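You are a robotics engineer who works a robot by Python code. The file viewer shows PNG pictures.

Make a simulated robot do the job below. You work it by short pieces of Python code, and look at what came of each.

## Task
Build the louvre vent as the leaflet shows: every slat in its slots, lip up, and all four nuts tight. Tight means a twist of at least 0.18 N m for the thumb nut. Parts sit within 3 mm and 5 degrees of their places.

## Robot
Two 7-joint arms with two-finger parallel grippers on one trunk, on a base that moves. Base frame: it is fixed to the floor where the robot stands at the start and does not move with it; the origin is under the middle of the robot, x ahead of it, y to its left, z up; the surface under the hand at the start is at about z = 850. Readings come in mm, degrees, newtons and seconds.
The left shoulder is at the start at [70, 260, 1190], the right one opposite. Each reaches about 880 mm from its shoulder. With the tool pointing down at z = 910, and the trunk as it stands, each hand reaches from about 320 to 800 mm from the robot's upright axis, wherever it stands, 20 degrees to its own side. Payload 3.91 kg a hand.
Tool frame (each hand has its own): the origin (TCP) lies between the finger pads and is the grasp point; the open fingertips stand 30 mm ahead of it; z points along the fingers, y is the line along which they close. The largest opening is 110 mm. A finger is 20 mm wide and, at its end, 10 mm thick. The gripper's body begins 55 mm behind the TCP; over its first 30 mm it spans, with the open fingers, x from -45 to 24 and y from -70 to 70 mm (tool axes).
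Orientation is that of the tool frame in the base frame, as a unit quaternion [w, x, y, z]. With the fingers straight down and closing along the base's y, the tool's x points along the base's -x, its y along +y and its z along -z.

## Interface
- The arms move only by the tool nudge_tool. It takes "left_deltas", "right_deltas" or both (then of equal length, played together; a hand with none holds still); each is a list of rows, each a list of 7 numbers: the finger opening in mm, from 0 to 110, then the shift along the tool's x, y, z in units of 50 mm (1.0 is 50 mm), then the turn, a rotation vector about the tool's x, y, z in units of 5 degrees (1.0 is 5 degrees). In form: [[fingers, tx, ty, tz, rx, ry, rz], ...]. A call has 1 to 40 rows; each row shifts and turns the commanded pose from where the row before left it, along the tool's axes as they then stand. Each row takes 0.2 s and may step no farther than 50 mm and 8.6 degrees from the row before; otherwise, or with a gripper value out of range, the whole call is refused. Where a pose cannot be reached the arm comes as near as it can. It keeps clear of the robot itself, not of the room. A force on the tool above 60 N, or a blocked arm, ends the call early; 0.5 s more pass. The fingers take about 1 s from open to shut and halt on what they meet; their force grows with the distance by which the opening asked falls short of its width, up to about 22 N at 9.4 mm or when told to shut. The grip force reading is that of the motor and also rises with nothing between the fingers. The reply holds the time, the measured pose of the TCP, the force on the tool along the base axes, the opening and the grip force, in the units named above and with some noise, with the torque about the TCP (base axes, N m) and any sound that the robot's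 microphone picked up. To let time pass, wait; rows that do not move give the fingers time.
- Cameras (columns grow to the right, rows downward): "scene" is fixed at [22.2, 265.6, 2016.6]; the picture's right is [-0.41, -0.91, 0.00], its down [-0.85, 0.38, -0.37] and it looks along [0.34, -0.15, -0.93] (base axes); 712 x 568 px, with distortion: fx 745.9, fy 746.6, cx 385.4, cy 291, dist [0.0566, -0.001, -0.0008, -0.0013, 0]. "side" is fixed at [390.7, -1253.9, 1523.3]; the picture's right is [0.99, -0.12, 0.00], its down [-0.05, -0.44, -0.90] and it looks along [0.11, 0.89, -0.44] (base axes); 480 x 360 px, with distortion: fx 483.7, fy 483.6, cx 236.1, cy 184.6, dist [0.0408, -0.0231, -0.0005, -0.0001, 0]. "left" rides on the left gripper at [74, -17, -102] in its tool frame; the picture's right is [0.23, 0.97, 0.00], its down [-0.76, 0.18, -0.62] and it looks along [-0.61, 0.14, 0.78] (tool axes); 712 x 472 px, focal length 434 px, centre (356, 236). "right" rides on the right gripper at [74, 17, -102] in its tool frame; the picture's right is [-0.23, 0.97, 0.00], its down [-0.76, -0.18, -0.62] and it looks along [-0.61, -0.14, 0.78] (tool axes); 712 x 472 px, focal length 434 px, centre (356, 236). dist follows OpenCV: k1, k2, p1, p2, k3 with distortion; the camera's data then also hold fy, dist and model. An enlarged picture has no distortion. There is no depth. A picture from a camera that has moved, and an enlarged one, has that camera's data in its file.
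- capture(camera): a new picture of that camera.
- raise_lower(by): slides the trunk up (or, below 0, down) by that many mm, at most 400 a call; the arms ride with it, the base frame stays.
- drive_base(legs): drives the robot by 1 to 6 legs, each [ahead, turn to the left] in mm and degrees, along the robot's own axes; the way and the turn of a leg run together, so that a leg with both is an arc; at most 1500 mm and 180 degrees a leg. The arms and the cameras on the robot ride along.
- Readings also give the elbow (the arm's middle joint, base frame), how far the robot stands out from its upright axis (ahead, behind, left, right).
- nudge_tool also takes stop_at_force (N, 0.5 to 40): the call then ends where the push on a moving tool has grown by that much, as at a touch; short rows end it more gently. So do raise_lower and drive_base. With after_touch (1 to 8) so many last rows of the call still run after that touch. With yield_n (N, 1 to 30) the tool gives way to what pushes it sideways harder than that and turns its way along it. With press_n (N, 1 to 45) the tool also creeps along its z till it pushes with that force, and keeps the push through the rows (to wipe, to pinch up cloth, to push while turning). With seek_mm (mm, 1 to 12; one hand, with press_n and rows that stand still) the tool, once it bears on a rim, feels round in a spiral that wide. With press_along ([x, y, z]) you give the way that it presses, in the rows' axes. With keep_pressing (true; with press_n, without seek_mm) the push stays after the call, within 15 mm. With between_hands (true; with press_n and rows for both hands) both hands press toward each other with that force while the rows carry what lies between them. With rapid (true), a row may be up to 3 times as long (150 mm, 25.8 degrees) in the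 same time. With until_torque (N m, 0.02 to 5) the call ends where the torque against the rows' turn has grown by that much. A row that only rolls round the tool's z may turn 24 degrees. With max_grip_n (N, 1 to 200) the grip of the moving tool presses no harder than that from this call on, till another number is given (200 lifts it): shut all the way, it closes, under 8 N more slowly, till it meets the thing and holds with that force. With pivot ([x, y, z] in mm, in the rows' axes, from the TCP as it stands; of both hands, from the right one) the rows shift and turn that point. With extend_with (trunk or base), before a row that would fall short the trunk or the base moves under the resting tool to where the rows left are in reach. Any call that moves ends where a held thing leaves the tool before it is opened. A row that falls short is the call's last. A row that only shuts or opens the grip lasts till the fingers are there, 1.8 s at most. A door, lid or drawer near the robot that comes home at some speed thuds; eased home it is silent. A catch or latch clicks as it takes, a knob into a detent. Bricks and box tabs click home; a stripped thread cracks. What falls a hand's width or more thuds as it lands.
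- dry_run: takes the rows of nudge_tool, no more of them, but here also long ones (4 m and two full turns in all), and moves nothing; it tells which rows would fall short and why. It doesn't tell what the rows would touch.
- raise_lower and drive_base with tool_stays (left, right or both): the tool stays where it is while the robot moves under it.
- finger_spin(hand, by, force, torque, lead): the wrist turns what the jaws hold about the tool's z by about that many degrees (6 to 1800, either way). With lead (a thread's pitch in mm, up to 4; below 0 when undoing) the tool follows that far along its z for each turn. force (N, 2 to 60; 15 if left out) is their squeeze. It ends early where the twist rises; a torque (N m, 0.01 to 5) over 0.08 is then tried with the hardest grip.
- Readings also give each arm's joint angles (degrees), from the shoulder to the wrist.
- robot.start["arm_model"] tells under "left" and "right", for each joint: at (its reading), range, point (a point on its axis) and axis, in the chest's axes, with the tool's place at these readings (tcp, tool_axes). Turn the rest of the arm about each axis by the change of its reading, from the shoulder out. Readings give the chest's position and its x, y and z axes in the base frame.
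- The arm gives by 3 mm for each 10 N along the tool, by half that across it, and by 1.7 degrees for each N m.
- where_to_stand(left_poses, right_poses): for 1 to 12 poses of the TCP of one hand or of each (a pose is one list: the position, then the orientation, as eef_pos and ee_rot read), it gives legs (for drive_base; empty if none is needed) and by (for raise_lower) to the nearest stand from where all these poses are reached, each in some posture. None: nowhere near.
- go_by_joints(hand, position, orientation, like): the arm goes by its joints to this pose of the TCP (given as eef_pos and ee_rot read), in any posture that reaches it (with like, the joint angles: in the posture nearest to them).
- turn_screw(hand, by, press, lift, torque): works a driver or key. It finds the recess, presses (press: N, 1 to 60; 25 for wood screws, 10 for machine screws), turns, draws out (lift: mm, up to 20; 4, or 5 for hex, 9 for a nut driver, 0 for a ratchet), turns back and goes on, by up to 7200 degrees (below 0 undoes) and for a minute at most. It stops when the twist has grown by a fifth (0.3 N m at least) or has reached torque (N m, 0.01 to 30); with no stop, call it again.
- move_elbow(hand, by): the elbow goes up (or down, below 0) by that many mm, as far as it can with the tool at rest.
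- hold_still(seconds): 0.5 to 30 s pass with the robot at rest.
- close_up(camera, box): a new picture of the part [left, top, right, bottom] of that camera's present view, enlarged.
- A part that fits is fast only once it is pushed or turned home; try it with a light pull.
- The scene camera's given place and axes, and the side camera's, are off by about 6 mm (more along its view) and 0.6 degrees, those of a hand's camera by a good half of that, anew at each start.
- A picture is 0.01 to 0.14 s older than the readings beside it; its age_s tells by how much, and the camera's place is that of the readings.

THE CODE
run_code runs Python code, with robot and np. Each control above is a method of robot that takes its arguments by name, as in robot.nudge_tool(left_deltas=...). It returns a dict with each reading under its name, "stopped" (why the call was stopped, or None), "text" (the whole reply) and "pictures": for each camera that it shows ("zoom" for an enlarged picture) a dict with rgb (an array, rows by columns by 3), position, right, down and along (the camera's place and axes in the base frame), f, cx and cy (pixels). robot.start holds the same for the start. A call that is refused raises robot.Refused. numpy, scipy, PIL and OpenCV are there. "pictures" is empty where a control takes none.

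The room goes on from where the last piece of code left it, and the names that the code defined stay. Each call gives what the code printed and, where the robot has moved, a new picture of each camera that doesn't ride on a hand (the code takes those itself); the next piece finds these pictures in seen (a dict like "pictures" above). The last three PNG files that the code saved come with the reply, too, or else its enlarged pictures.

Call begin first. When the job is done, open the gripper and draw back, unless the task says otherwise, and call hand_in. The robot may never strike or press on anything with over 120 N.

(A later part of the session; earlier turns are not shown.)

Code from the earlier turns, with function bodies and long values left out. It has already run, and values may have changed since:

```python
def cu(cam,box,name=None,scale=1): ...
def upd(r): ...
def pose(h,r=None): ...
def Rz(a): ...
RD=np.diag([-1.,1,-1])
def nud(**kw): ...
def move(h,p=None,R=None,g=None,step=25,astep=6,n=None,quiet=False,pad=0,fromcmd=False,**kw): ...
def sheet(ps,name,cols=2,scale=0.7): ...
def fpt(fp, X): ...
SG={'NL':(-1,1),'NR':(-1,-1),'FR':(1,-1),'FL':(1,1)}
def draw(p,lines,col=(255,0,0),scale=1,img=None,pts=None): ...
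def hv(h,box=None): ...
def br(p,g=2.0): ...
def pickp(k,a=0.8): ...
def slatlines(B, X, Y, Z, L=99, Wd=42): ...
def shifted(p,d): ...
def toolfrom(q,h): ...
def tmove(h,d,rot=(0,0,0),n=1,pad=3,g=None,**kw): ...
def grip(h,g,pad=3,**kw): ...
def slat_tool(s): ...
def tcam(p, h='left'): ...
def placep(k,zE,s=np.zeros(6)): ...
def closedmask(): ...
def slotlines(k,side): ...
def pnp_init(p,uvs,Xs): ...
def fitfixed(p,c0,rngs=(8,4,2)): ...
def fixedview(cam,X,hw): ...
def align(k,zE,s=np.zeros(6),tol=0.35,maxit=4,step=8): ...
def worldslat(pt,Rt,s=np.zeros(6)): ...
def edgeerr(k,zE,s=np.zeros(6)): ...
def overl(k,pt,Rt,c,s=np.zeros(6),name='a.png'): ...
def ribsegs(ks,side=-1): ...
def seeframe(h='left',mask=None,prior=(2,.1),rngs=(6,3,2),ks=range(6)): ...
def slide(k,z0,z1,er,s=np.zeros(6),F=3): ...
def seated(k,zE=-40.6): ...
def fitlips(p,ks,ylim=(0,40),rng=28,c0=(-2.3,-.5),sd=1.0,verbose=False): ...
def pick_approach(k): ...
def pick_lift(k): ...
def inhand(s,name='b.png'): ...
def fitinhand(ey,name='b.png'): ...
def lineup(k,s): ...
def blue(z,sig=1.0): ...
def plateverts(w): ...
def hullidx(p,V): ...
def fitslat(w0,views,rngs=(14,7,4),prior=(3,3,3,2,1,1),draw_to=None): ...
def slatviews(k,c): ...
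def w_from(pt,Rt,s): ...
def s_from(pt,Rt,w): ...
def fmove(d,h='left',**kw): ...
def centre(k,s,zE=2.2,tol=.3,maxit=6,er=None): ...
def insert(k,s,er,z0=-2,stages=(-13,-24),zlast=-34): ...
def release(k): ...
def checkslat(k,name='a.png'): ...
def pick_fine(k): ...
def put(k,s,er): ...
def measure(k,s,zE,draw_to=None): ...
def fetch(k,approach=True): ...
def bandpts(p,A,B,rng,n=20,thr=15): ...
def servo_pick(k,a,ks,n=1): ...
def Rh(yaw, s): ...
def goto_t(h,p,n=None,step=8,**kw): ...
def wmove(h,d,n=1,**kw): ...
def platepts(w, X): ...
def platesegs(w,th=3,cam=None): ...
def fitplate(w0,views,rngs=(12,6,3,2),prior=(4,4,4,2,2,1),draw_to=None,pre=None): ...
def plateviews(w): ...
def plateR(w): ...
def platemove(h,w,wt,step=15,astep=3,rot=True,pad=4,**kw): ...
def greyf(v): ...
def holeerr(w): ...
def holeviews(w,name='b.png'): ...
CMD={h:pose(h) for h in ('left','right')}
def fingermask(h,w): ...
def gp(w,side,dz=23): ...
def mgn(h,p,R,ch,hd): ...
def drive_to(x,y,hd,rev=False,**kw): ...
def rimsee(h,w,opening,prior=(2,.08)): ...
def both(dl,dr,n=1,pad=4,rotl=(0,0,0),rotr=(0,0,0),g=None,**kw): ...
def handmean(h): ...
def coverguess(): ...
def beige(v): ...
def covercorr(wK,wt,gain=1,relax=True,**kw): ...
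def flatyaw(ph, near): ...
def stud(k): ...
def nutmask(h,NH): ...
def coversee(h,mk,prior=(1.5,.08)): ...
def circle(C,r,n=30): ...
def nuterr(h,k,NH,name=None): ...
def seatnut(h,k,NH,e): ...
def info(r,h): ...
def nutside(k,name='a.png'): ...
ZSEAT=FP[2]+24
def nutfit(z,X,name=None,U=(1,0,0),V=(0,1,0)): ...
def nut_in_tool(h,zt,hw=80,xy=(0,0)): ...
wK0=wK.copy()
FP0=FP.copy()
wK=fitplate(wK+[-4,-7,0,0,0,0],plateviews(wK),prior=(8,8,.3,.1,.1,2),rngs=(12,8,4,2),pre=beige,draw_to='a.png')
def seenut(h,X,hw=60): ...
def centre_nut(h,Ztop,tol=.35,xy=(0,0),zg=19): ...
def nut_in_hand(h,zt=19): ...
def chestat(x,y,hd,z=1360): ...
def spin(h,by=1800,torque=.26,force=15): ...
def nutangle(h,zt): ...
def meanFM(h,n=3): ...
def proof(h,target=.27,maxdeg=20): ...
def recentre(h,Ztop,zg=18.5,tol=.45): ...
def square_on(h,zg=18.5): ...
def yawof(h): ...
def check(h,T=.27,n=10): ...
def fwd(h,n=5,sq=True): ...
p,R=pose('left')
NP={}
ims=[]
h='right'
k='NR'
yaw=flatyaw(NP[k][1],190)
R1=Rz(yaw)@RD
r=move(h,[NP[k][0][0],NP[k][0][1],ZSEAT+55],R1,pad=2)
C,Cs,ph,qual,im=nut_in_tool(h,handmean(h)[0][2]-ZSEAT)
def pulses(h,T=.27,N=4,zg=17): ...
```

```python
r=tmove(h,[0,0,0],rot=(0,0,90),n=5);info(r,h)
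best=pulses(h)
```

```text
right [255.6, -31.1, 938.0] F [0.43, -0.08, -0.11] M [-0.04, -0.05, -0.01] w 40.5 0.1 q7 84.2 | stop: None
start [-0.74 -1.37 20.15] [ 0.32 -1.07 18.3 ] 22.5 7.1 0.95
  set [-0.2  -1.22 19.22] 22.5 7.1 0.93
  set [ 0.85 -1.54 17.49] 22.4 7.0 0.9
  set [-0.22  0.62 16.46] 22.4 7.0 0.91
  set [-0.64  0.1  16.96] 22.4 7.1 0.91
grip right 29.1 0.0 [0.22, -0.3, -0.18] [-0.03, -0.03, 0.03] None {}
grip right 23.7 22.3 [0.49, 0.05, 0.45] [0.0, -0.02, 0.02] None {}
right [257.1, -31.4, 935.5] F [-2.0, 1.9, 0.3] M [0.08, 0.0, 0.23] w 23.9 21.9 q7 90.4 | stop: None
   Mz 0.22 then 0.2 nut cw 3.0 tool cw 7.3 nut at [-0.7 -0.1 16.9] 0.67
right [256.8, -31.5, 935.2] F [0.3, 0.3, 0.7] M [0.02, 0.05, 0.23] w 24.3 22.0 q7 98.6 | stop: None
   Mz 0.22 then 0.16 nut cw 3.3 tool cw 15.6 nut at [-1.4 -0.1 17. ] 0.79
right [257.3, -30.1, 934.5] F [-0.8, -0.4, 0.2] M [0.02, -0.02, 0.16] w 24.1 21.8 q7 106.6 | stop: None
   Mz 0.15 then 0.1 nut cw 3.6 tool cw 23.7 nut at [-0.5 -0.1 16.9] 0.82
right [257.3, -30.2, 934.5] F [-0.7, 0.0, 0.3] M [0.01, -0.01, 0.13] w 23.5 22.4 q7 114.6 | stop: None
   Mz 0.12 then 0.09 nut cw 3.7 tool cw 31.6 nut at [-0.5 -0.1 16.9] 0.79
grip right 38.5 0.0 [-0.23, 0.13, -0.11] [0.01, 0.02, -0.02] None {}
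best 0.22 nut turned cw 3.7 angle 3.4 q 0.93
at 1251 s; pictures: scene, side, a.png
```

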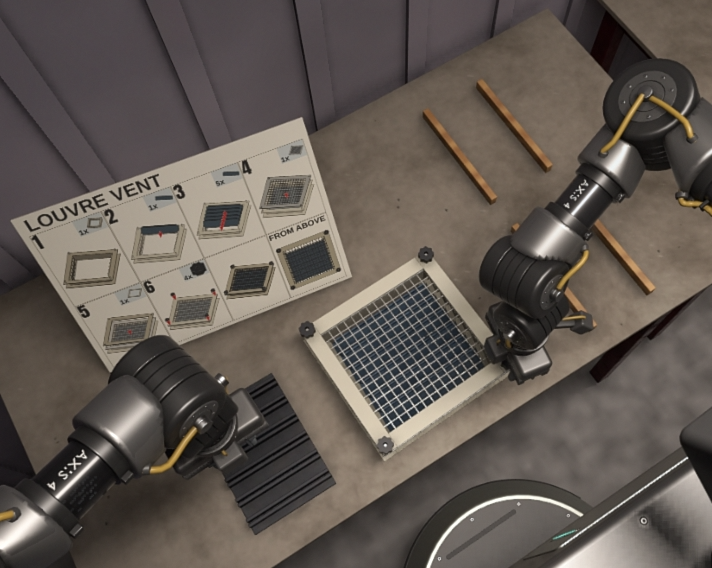

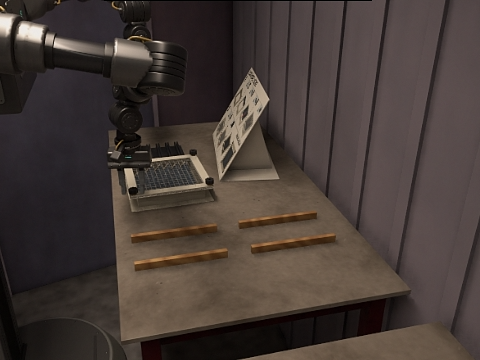

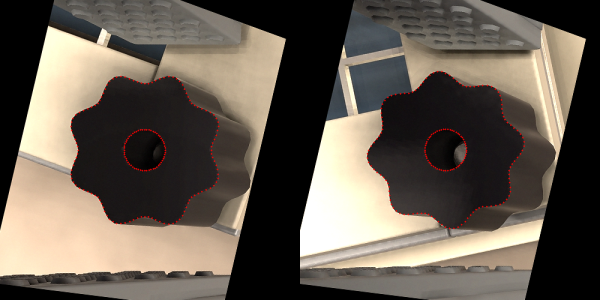

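```python
def turn_here(h,deg=16,pre=0,zg=17.3):
    if pre: tmove(h,[0,0,0],rot=(0,0,pre),n=max(1,int(np.ceil(abs(pre)/20))))
    for i in range(6):
        zt=handmean(h)[0][2]-ZSEAT
        C,Cs,ph,a0,qual,im=nutangle(h,zt);Cm=(C+Cs)/2
        assert qual>.5 and np.hypot(*C[:2])<3.5 and np.abs(C-Cs).max()<3
        if abs(Cm[0])<.7 and abs(Cm[1])<.6 and abs(Cm[2]-zg)<1.2: break
        tmove(h,(Cm-[0,0,zg])*.8)
    print('set',Cm,'ph',round(ph,1),'angle',round(a0,1));assert abs(Cm[0])<1.5 and abs(Cm[1])<1 and Cm[2]>15
    y0=yawof(h);grip(h,29,pad=1);r=grip(h,0,pad=4)
    assert np.hypot(*r[h+'_mean force'][:2])<5.5
    r=nud(**{h+'_deltas':[[0,0,0,0,0,0,.8]]*int(deg/4)});info(r,h);m=r[h+'_moment'][2]
    print('held',[upd(robot.hold_still(seconds=.5))[h+'_moment'][2] for i in range(2)])
    grip(h,38,pad=2);CMD[h]=pose(h)
    C,Cs,ph,a3,qual,im3=nutangle(h,zt);d=(a0-a3+10)%45-10
    print('Mz',m,'tool cw',round((y0-yawof(h)+180)%360-180,1),'nut cw',round(d,1),'ph now',round(ph,1),'angle',round(a3,1),'q',round(qual,2))
    sheet([im,im3],'a.png',2,.5);return m,d
m,d=turn_here(h,16,pre=1.5)
```

```text
set [ 0.19  0.34 17.15] ph 7.0 angle 3.4
grip right 29.4 0.1 [0.18, -0.2, 0.05] [0.02, -0.01, 0.01] None {}
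grip right 23.2 21.3 [-1.1, -0.12, 0.01] [0.02, 0.08, -0.01] None {}
right [258.1, -29.8, 935.1] F [-2.3, 1.2, -1.2] M [-0.01, 0.01, 0.39] w 23.3 22.8 q7 131.8 | stop: None
held [0.26, 0.19]
grip right 38.3 0.1 [-0.94, 0.07, -0.12] [-0.04, 0.01, -0.01] None {}
Mz 0.39 tool cw 16.0 nut cw 12.2 ph now 10.9 angle 36.2 q 0.88
at 1258 s; pictures: scene, side, a.png
```

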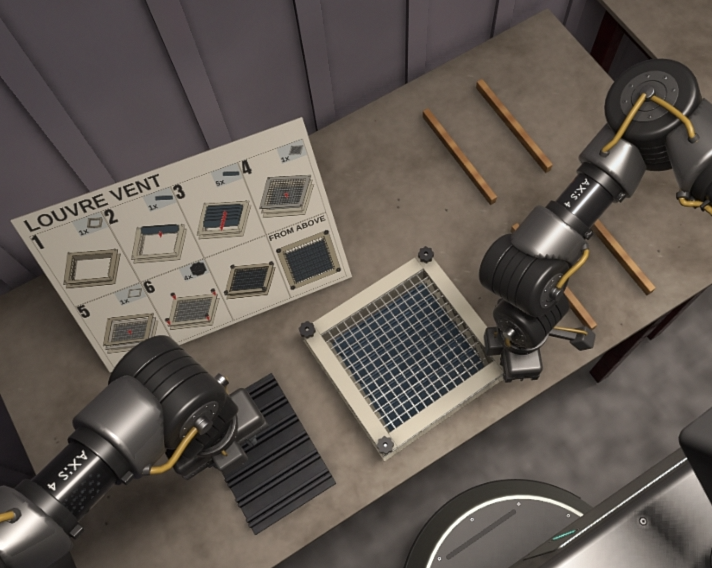

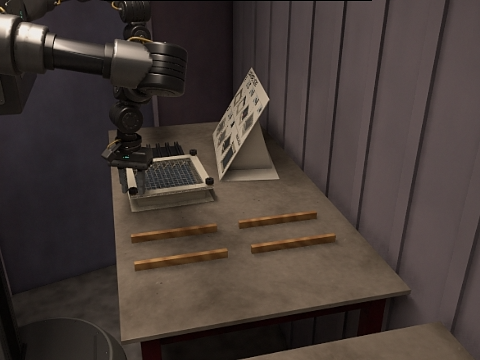

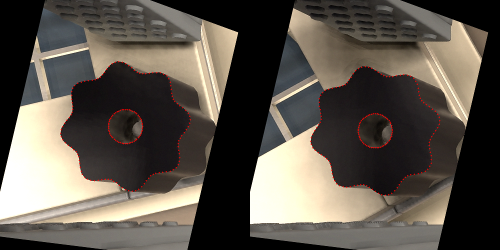

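```python
def goto_nut(h,k,near):
    r=tmove(h,[0,0,-40],n=3,pad=1) if pose(h)[0][2]<960 else None
    p,R=pose(h)
    if p[2]<1000: move(h,[p[0],p[1],1005],R,quiet=True)
    R1=Rz(flatyaw(NP[k][1],near))@RD
    r=move(h,[NP[k][0][0],NP[k][0][1],1005],R1,g=40,quiet=True)
    assert np.linalg.norm(pose(h)[0][:2]-NP[k][0][:2])<10
    r=move(h,[NP[k][0][0],NP[k][0][1],ZSEAT+55],R1,pad=2)
    return centre_nut(h,ZSEAT,tol=.8,zg=18.5)
def flatwidth(h):
    for i in range(5):
        zt=handmean(h)[0][2]-ZSEAT
        C,Cs,ph,a0,qual,im=nutangle(h,zt);Cm=(C+Cs)/2
        assert qual>.5 and np.hypot(*C[:2])<3.5 and np.abs(C-Cs).max()<3
        if abs(Cm[0])<.9 and abs(Cm[1])<.6 and abs(Cm[2]-17.5)<1.3: break
        tmove(h,(Cm-[0,0,17.5])*.8)
    assert abs(Cm[1])<1.1
    grip(h,29,pad=1);w=grip(h,0,pad=4)[h+'_gripper_width'];grip(h,38,pad=2);print('ph',round(ph,1),'width',w);return w
h='right';k='FR'
C,ph,im=goto_nut(h,k,130)
w0=flatwidth(h)
tmove(h,[0,0,0],rot=(0,0,-15),n=1)
w1=flatwidth(h)
sheet([hv(h)['rgb']],'a.png',1,1)
```

```text
right [472.6   6.2 972.4] rv [  0.    -0.44 135.95] F [0.1, -0.4, -0.1] M [-0.01, -0.01, -0.02] w 40.3 0.1 q [  92.    3. -126.   73.  -55.   13.   35.]
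{'left_mean force': [-0.29, -0.05, -0.15], 'right_mean force': [0.44, 0.32, 0.11], "right joints allow a turn about the tool's z of": [150.0, -220.0]}
   err [-0.18 -0.32 -0.53] [ 0.32 -0.13 -0.18]
nut in tool [-1.35  0.05 54.46] [-0.88  0.17 53.42] 22.3 0.91
nut in tool [-2.05 -0.6  18.95] [-1.34 -0.41 17.75] 22.3 0.95
nut in tool [ 0.37 -0.63 17.53] [ 0.53 -0.59 17.24] 22.3 0.91
grip right 29.4 0.1 [-0.18, 0.07, 0.07] [0.03, -0.02, -0.01] None {}
grip right 23.3 22.0 [-0.3, -0.4, 0.27] [0.01, 0.03, -0.03] None {}
grip right 38.4 0.1 [-0.21, -0.26, -0.28] [-0.01, -0.05, 0.0] None {}
ph 22.3 width 23.3
grip right 29.7 0.1 [0.11, 0.33, 0.13] [-0.01, 0.0, -0.01] None {}
grip right 24.3 22.2 [-0.31, -0.92, -0.13] [-0.02, 0.04, 0.02] None {}
grip right 38.1 0.0 [-0.23, -0.38, -0.19] [-0.03, -0.04, 0.02] None {}
ph 7.2 width 24.3
at 1277 s; pictures: scene, side, a.png
```

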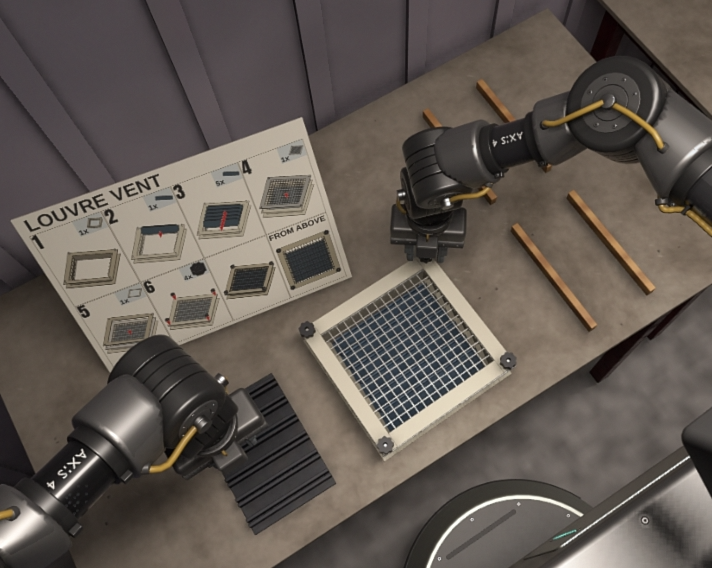

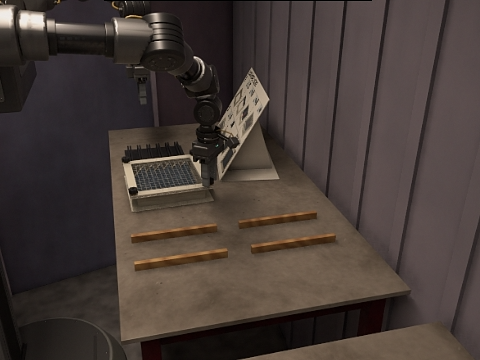

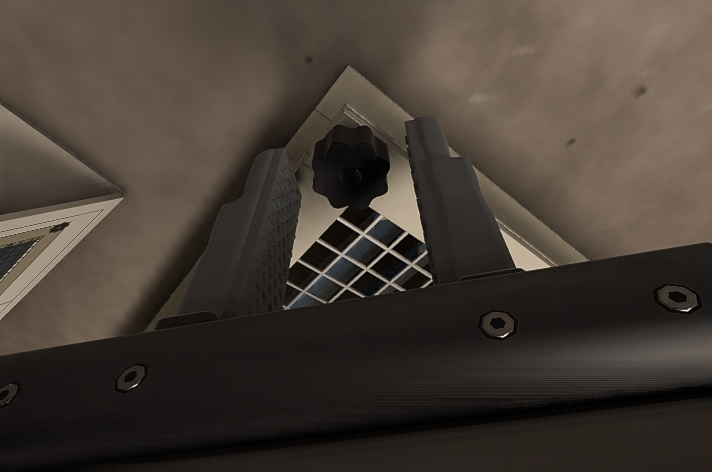

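```python
m,d=turn_here(h,12,pre=15)
```

```text
set [ 0.04  0.48 18.37] ph 22.3 angle 23.4
grip right 29.4 0.0 [0.26, -0.01, -0.14] [0.05, 0.01, 0.01] None {}
grip right 23.4 22.6 [-0.49, -0.42, 0.1] [0.02, 0.06, -0.02] None {}
right [471.8, 6.6, 936.7] F [0.6, -0.3, 0.8] M [-0.02, -0.02, 0.32] w 23.1 22.3 q7 40.4 | stop: None
held [0.16, 0.14]
grip right 38.2 0.0 [0.02, -0.42, 0.06] [0.01, 0.0, -0.03] None {}
Mz 0.32 tool cw 11.8 nut cw 7.6 ph now 26.5 angle 15.8 q 0.91
at 1283 s; pictures: scene, side, a.png
```

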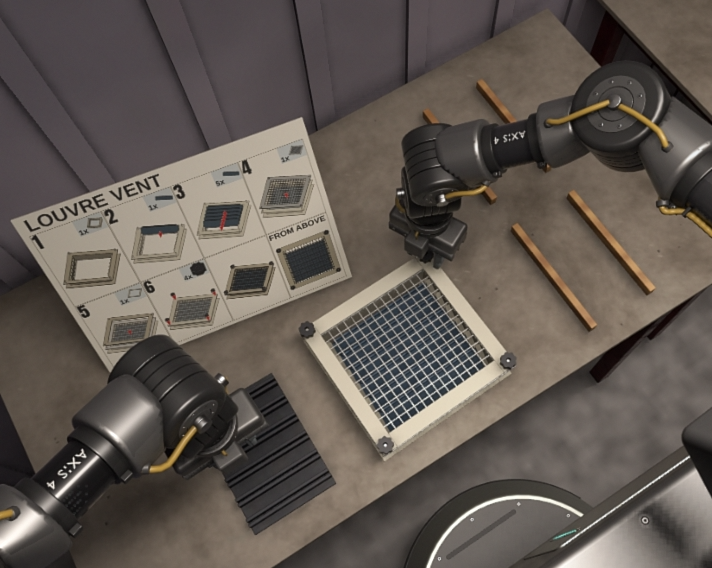

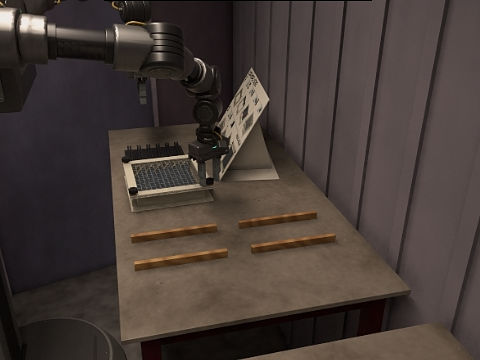

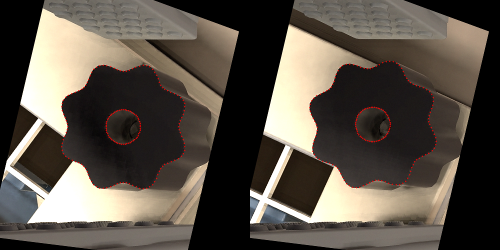

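```python
r=tmove('right',[0,0,-40],n=3,pad=1)
p,R=pose('right');r=move('right',[p[0]-10,p[1]-20,1030],R,quiet=True)
r=move('right',[300,-300,1080],Rz(150)@RD,g=40)
h='left';k='FL'
C,ph,im=goto_nut(h,k,-230)
w0=flatwidth(h)
tmove(h,[0,0,0],rot=(0,0,-15),n=1)
w1=flatwidth(h)
sheet([hv(h)['rgb']],'a.png',1,1)
```

```text
right [ 299.8 -301.1 1080.5] rv [  0.16  -0.16 150.2 ] F [0.2, -0.6, -0.4] M [0.01, 0.01, 0.0] w 40.3 0.1 q [ 108.   60. -121.  135.  -73.   -4.   20.]
{"right joints allow a turn about the tool's z of": [150.0, -190.0]}
   err [-0.2 -1.1  0.5] [0.14 0.08 0.2 ]
left [437.2 231.5 972.5] rv [ -0.29   0.   131.48] F [0.0, 0.4, -0.7] M [0.0, -0.01, 0.01] w 40.4 0.1 q [  89.   11. -119.   76.  -61.    6.  -80.]
{'left_mean force': [0.43, -0.08, -0.77], 'right_mean force': [0.32, 0.11, 0.16], "left joints allow a turn about the tool's z of": [100.0, -260.0]}
   err [ 2.2  -0.11 -0.43] [-0.09 -0.21 -0.02]
nut in tool [-1.14  1.9  54.87] [-1.5   1.99 55.63] 22.9 0.87
nut in tool [ 3.37  0.1  18.43] [ 3.25  0.13 18.63] 22.8 0.88
nut in tool [-0.07 -0.4  17.2 ] [-0.88 -0.22 18.5 ] 22.8 0.89
nut in tool [-0.41 -0.36 19.25] [-1.23 -0.17 20.57] 22.8 0.88
grip left 29.6 0.0 [-0.02, -0.08, 0.09] [0.01, -0.01, 0.04] None {}
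grip left 24.4 21.8 [0.47, 0.36, 0.34] [0.03, -0.03, 0.03] None {}
grip left 38.2 0.0 [0.24, 0.07, 0.06] [0.01, 0.02, 0.04] None {}
ph 22.8 width 24.4
grip left 29.1 0.0 [-0.13, 0.29, -0.14] [0.03, -0.01, -0.02] None {}
grip left 23.1 21.7 [-1.03, -0.49, 0.02] [-0.01, 0.06, 0.05] None {}
grip left 38.4 0.0 [-0.33, -0.18, 0.11] [0.01, 0.01, 0.01] None {}
ph 7.8 width 23.1
at 1306 s; pictures: scene, side, a.png
```

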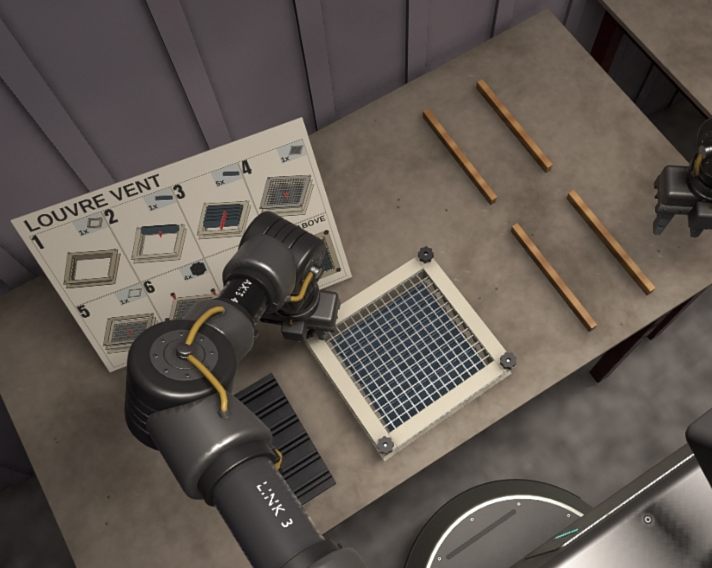

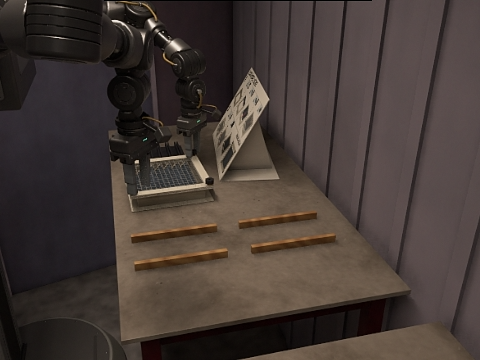

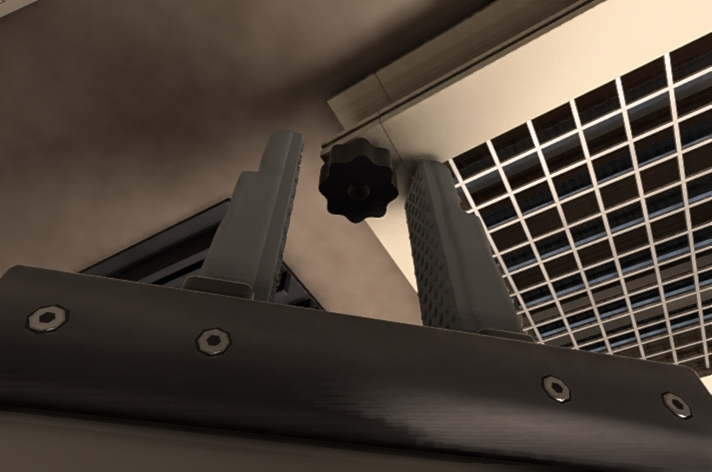

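```python
m,d=turn_here(h,16)
```

```text
set [-0.03  0.39 17.82] ph 7.7 angle 19.2
grip left 29.2 0.1 [-0.11, -0.34, 0.09] [0.01, 0.02, 0.04] None {}
grip left 23.5 21.9 [0.06, -0.34, 0.22] [-0.02, -0.03, 0.01] None {}
left [433.8, 231.9, 935.9] F [0.1, 3.3, 2.7] M [0.01, 0.03, 0.38] w 23.5 21.9 q7 -82.1 | stop: None
held [0.2, 0.15]
grip left 38.5 0.0 [0.05, 0.34, 0.47] [0.01, 0.01, 0.0] None {}
Mz 0.38 tool cw 15.8 nut cw 14.2 ph now 9.3 angle 5.0 q 0.85
at 1312 s; pictures: scene, side, a.png
```

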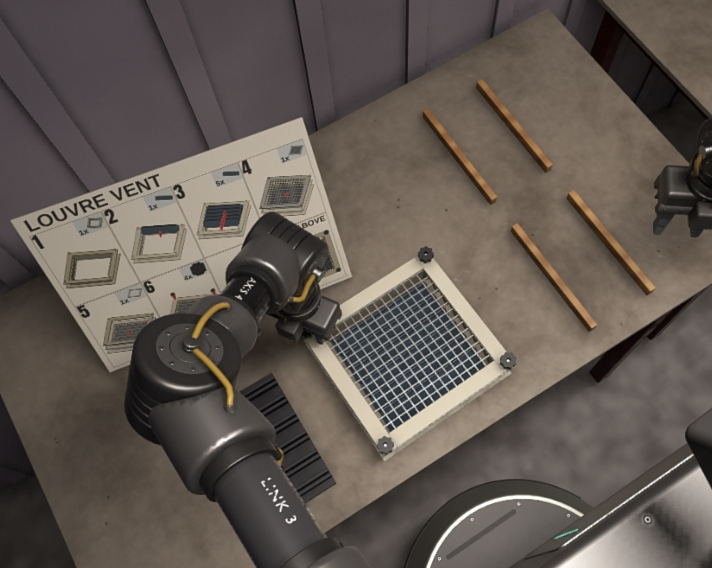

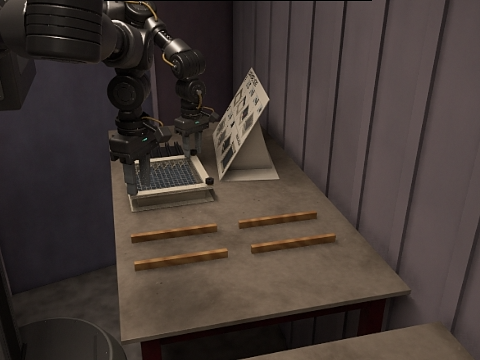

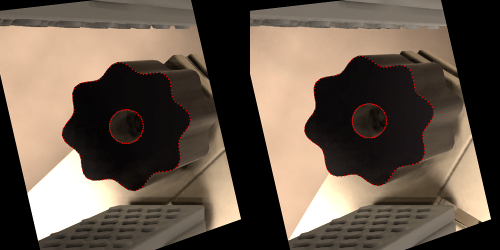

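```python
r=tmove('left',[0,0,-40],n=3,pad=1)
p,R=pose('left');r=move('left',[p[0]-20,p[1],1020],R,quiet=True)
r=move('left',[300,100,1030],Rz(-170.5)@RD,g=100,pad=3)
v=hv('left')
r=move('left',[270,400,1080],Rz(-170)@RD,g=60,pad=2)
r=move('right',[250,-380,1090],Rz(170)@RD,g=60,pad=2)
w=fitplate(wK,plateviews(wK),pre=beige)
ims=[]
for k in SG:
    z=fixedview('scene',stud(k),18);C,ph,s,qual,im=nutfit(z,[stud(k)[0],stud(k)[1],ZSEAT]);print(k,C-stud(k),round(ph,1),round(qual,2));ims.append(nutside(k,None))
sheet(ims,'a.png',4,.6)
zs=fixedview('scene',w[:3],135);zd=fixedview('side',w[:3]-[0,0,15],62)
sheet([br(v,1.5),br(zd,1.7)],'b.png',2,1)
zl=cu('scene',[205,205,365,320])
sheet([br(zs,1.3),br(zl,1.3)],'c.png',2,1)
```

```text
left [ 298.6  102.4 1028.8] rv [   0.34    0.34 -170.71] F [0.2, 0.7, -0.3] M [0.0, -0.03, -0.04] w 100.1 0.0 q [  92.    2. -110.  107.  -70.   -4.   15.]
{'left_mean force': [-0.16, -0.24, -0.24], 'right_mean force': [-0.02, 0.13, 0.16], "left joints allow a turn about the tool's z of": [190.0, -160.0]}
   err [-1.4  2.4 -1.2] [ 0.25 -0.21 -0.21]
left [ 270.8  399.1 1079.6] rv [  -0.51   -0.17 -170.24] F [-0.6, -1.1, 0.2] M [-0.02, 0.04, 0.01] w 59.9 0.0 q [ 103.   49. -115.  122.  -73.   -1.  -17.]
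{'left_mean force': [-0.08, 0.46, 0.39], 'right_mean force': [0.31, -0.1, -0.33], "left joints allow a turn about the tool's z of": [150.0, -190.0]}
   err [ 0.8 -0.9 -0.4] [-0.14  0.33 -0.24]
right [ 249.  -380.4 1087.9] rv [  0.17  -0.51 170.02] F [0.4, -0.1, -0.5] M [0.02, 0.02, -0.02] w 60.1 0.1 q [ 111.   79. -119.  140.  -82.   -3.  -13.]
{'left_mean force': [0.31, 0.13, 0.23], 'right_mean force': [-0.2, -0.65, 0.22], "right joints allow a turn about the tool's z of": [180.0, -160.0]}
   err [-1.  -0.4 -2.1] [0.35 0.08 0.02]
plate [346.5  100.76 900.97   0.01   0.     9.82] [311, 302] 0.13
NL [-0.44 -0.1   6.  ] 27.7 0.89
NR [ 0.16 -0.28  6.  ] 36.4 0.95
FR [0.27 0.36 6.  ] 16.0 0.93
FL [-0.31  0.5   6.  ] 5.0 0.88
at 1322 s; pictures: scene, side, a.png, b.png, c.png
```

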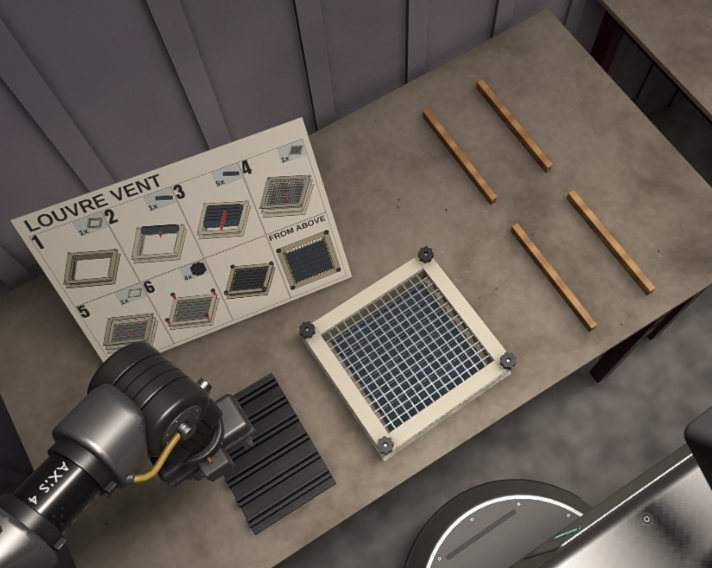

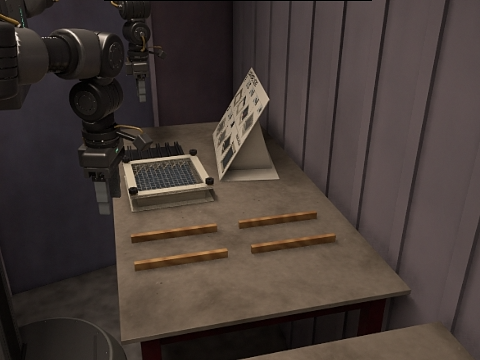

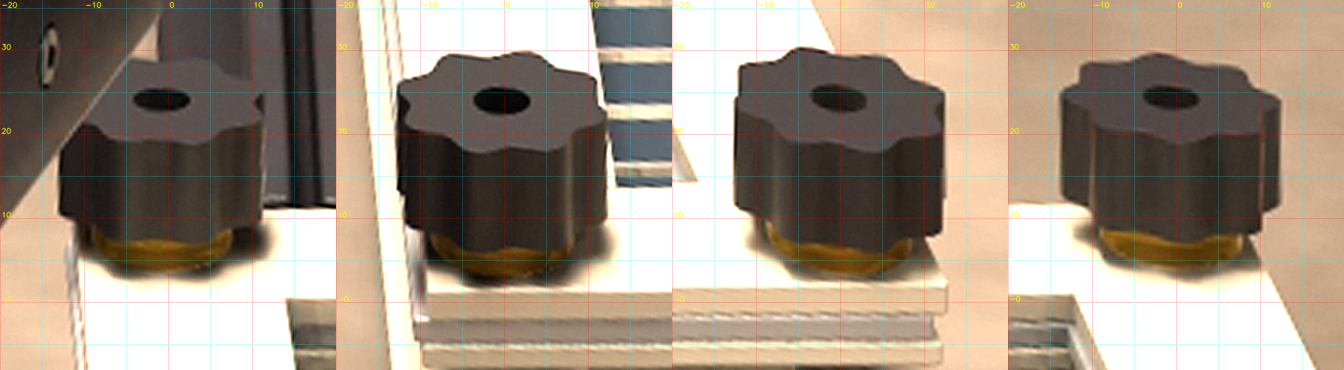

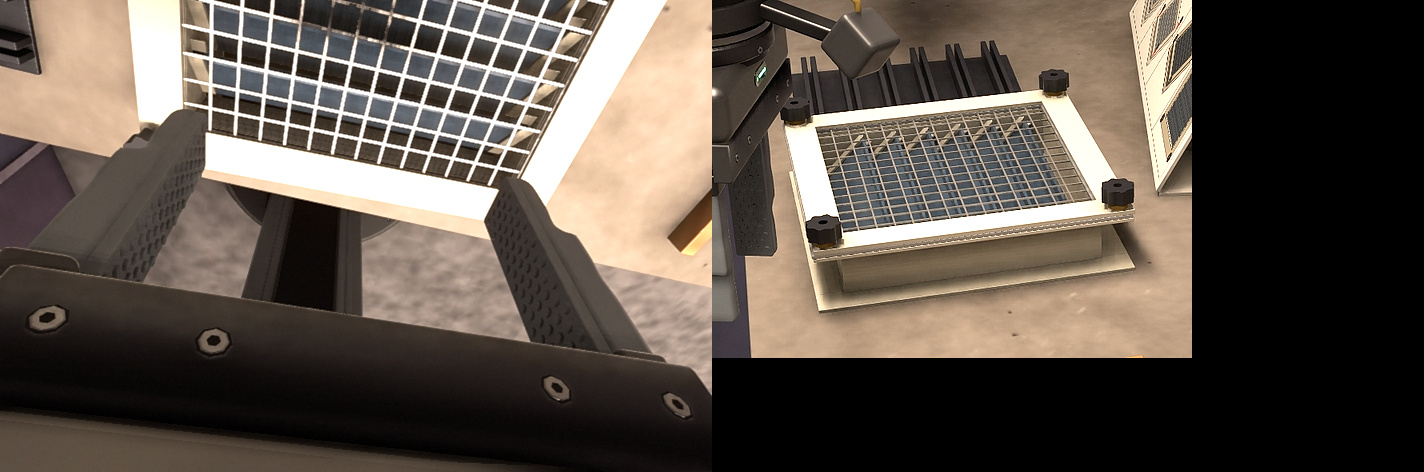

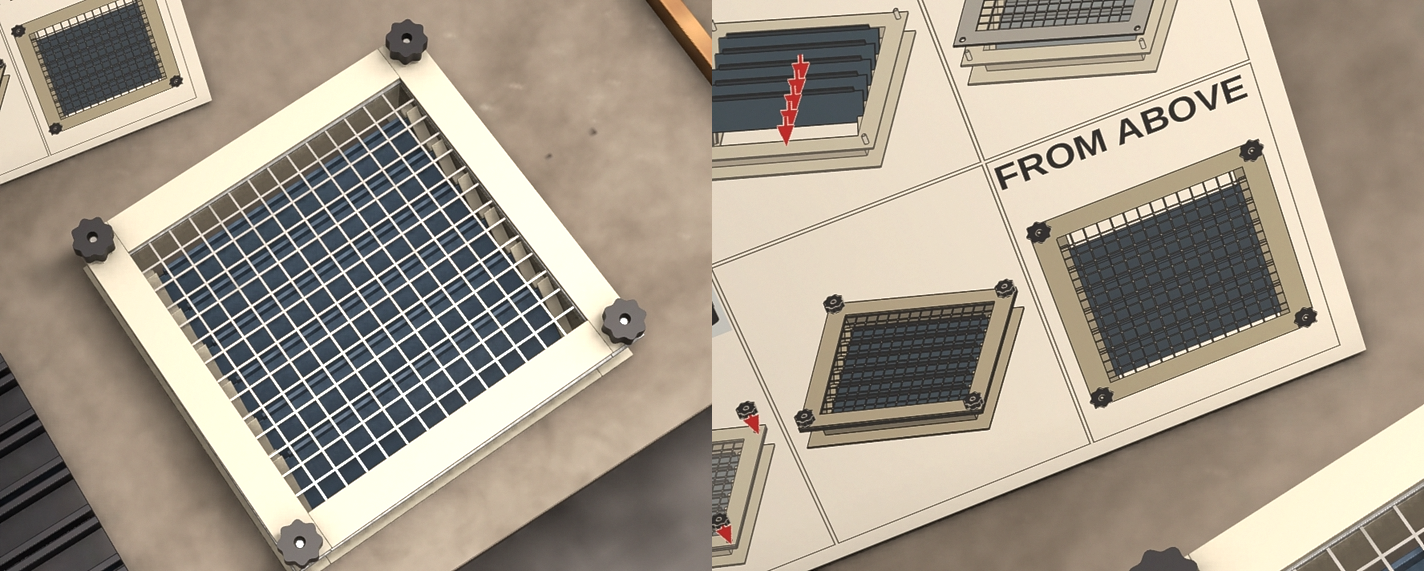

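```python
FP=np.array(FP0,float)+np.array([w[0]-wK0[0],w[1]-wK0[1],0,w[5]-wK0[5]]);EX,EY,EZ=Rz(FP[3]).T
L=[]
for j in range(6): L+=list(seated(j))
za=fixedview('scene',fpt(FP,[45,-45,-15])[0],55);zb=fixedview('scene',fpt(FP,[-35,45,-15])[0],55)
sheet([br(za,1.6),draw(dict(za,rgb=br(za,1.6)),L),br(zb,1.6),draw(dict(zb,rgb=br(zb,1.6)),L)],'a.png',2,1)
zd=fixedview('side',fpt(FP,[10,60,-15])[0],36)
sheet([br(zd,2),draw(dict(zd,rgb=br(zd,2)),L)],'b.png',2,1.4)
r=upd(robot.hold_still(seconds=1));info(r,'left');info(r,'right')
```

```text
left [270.9, 399.2, 1079.4] F [-0.06, -0.14, 0.12] M [-0.02, 0.04, -0.01] w 59.9 0.1 q7 -16.7 | stop: None
right [249.3, -380.0, 1087.9] F [0.02, 0.07, 0.11] M [-0.05, -0.02, 0.0] w 60.1 0.1 q7 -13.1 | stop: None
at 1323 s; pictures: scene, side, a.png, b.png
```

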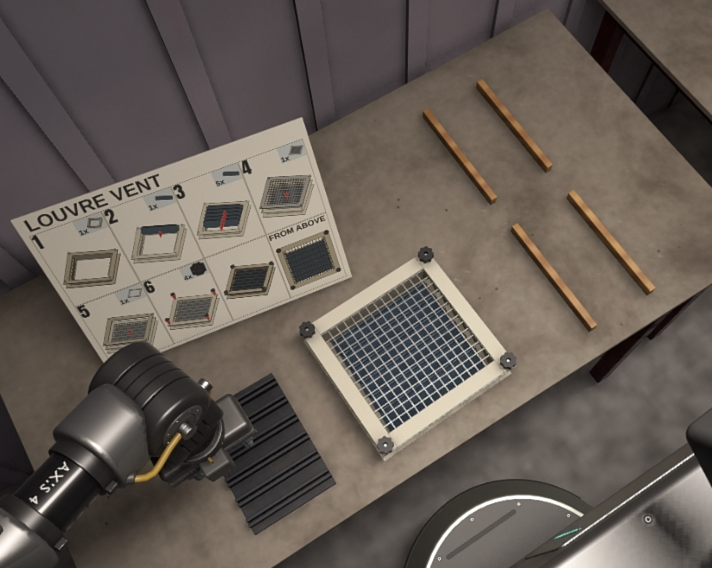

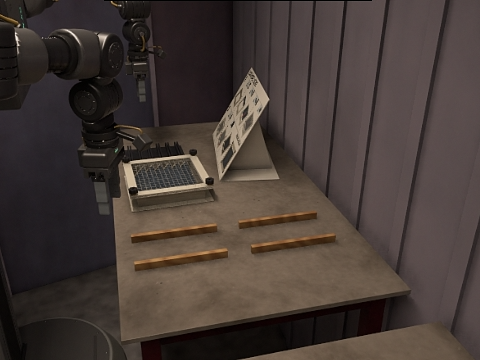

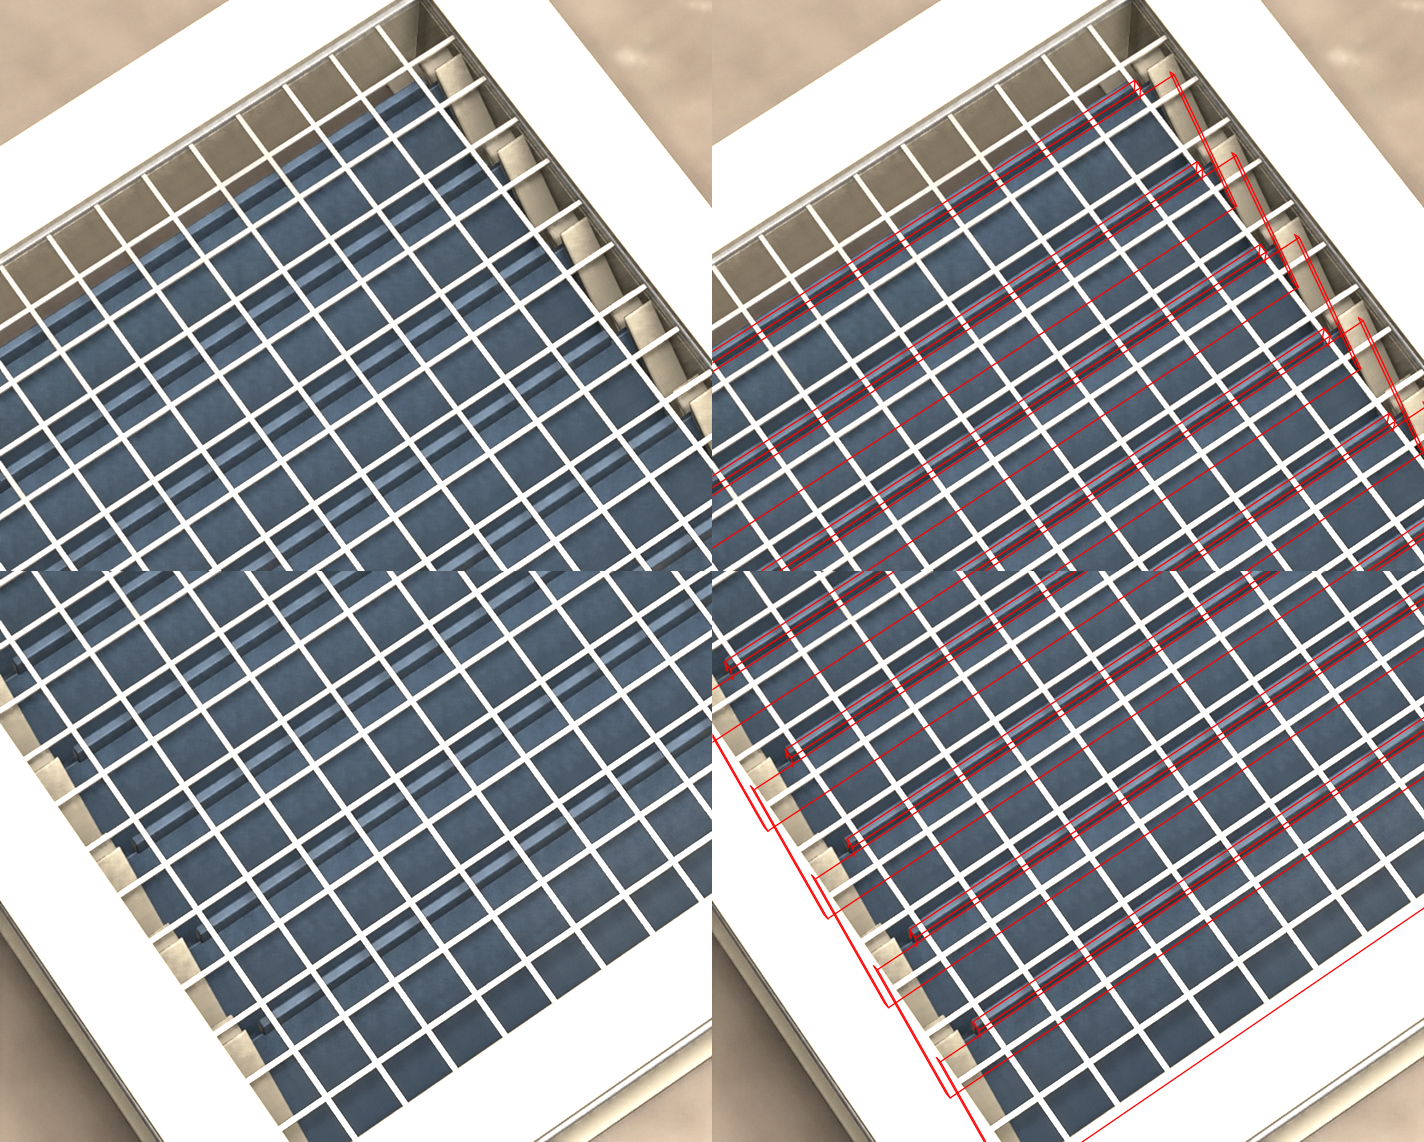

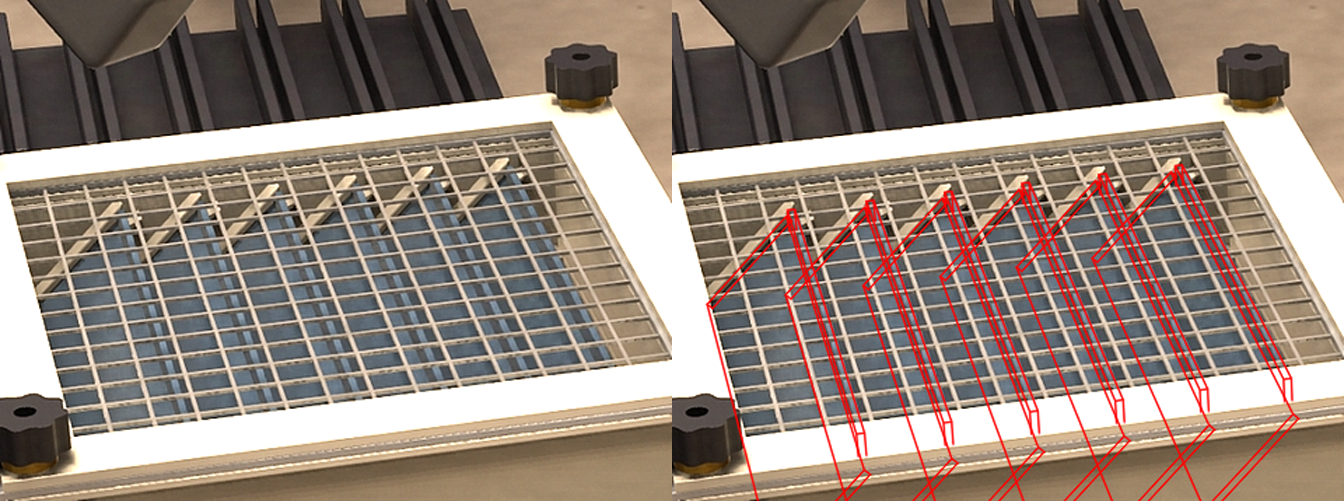

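Request:
hand_in()

```text
Handed in.
```

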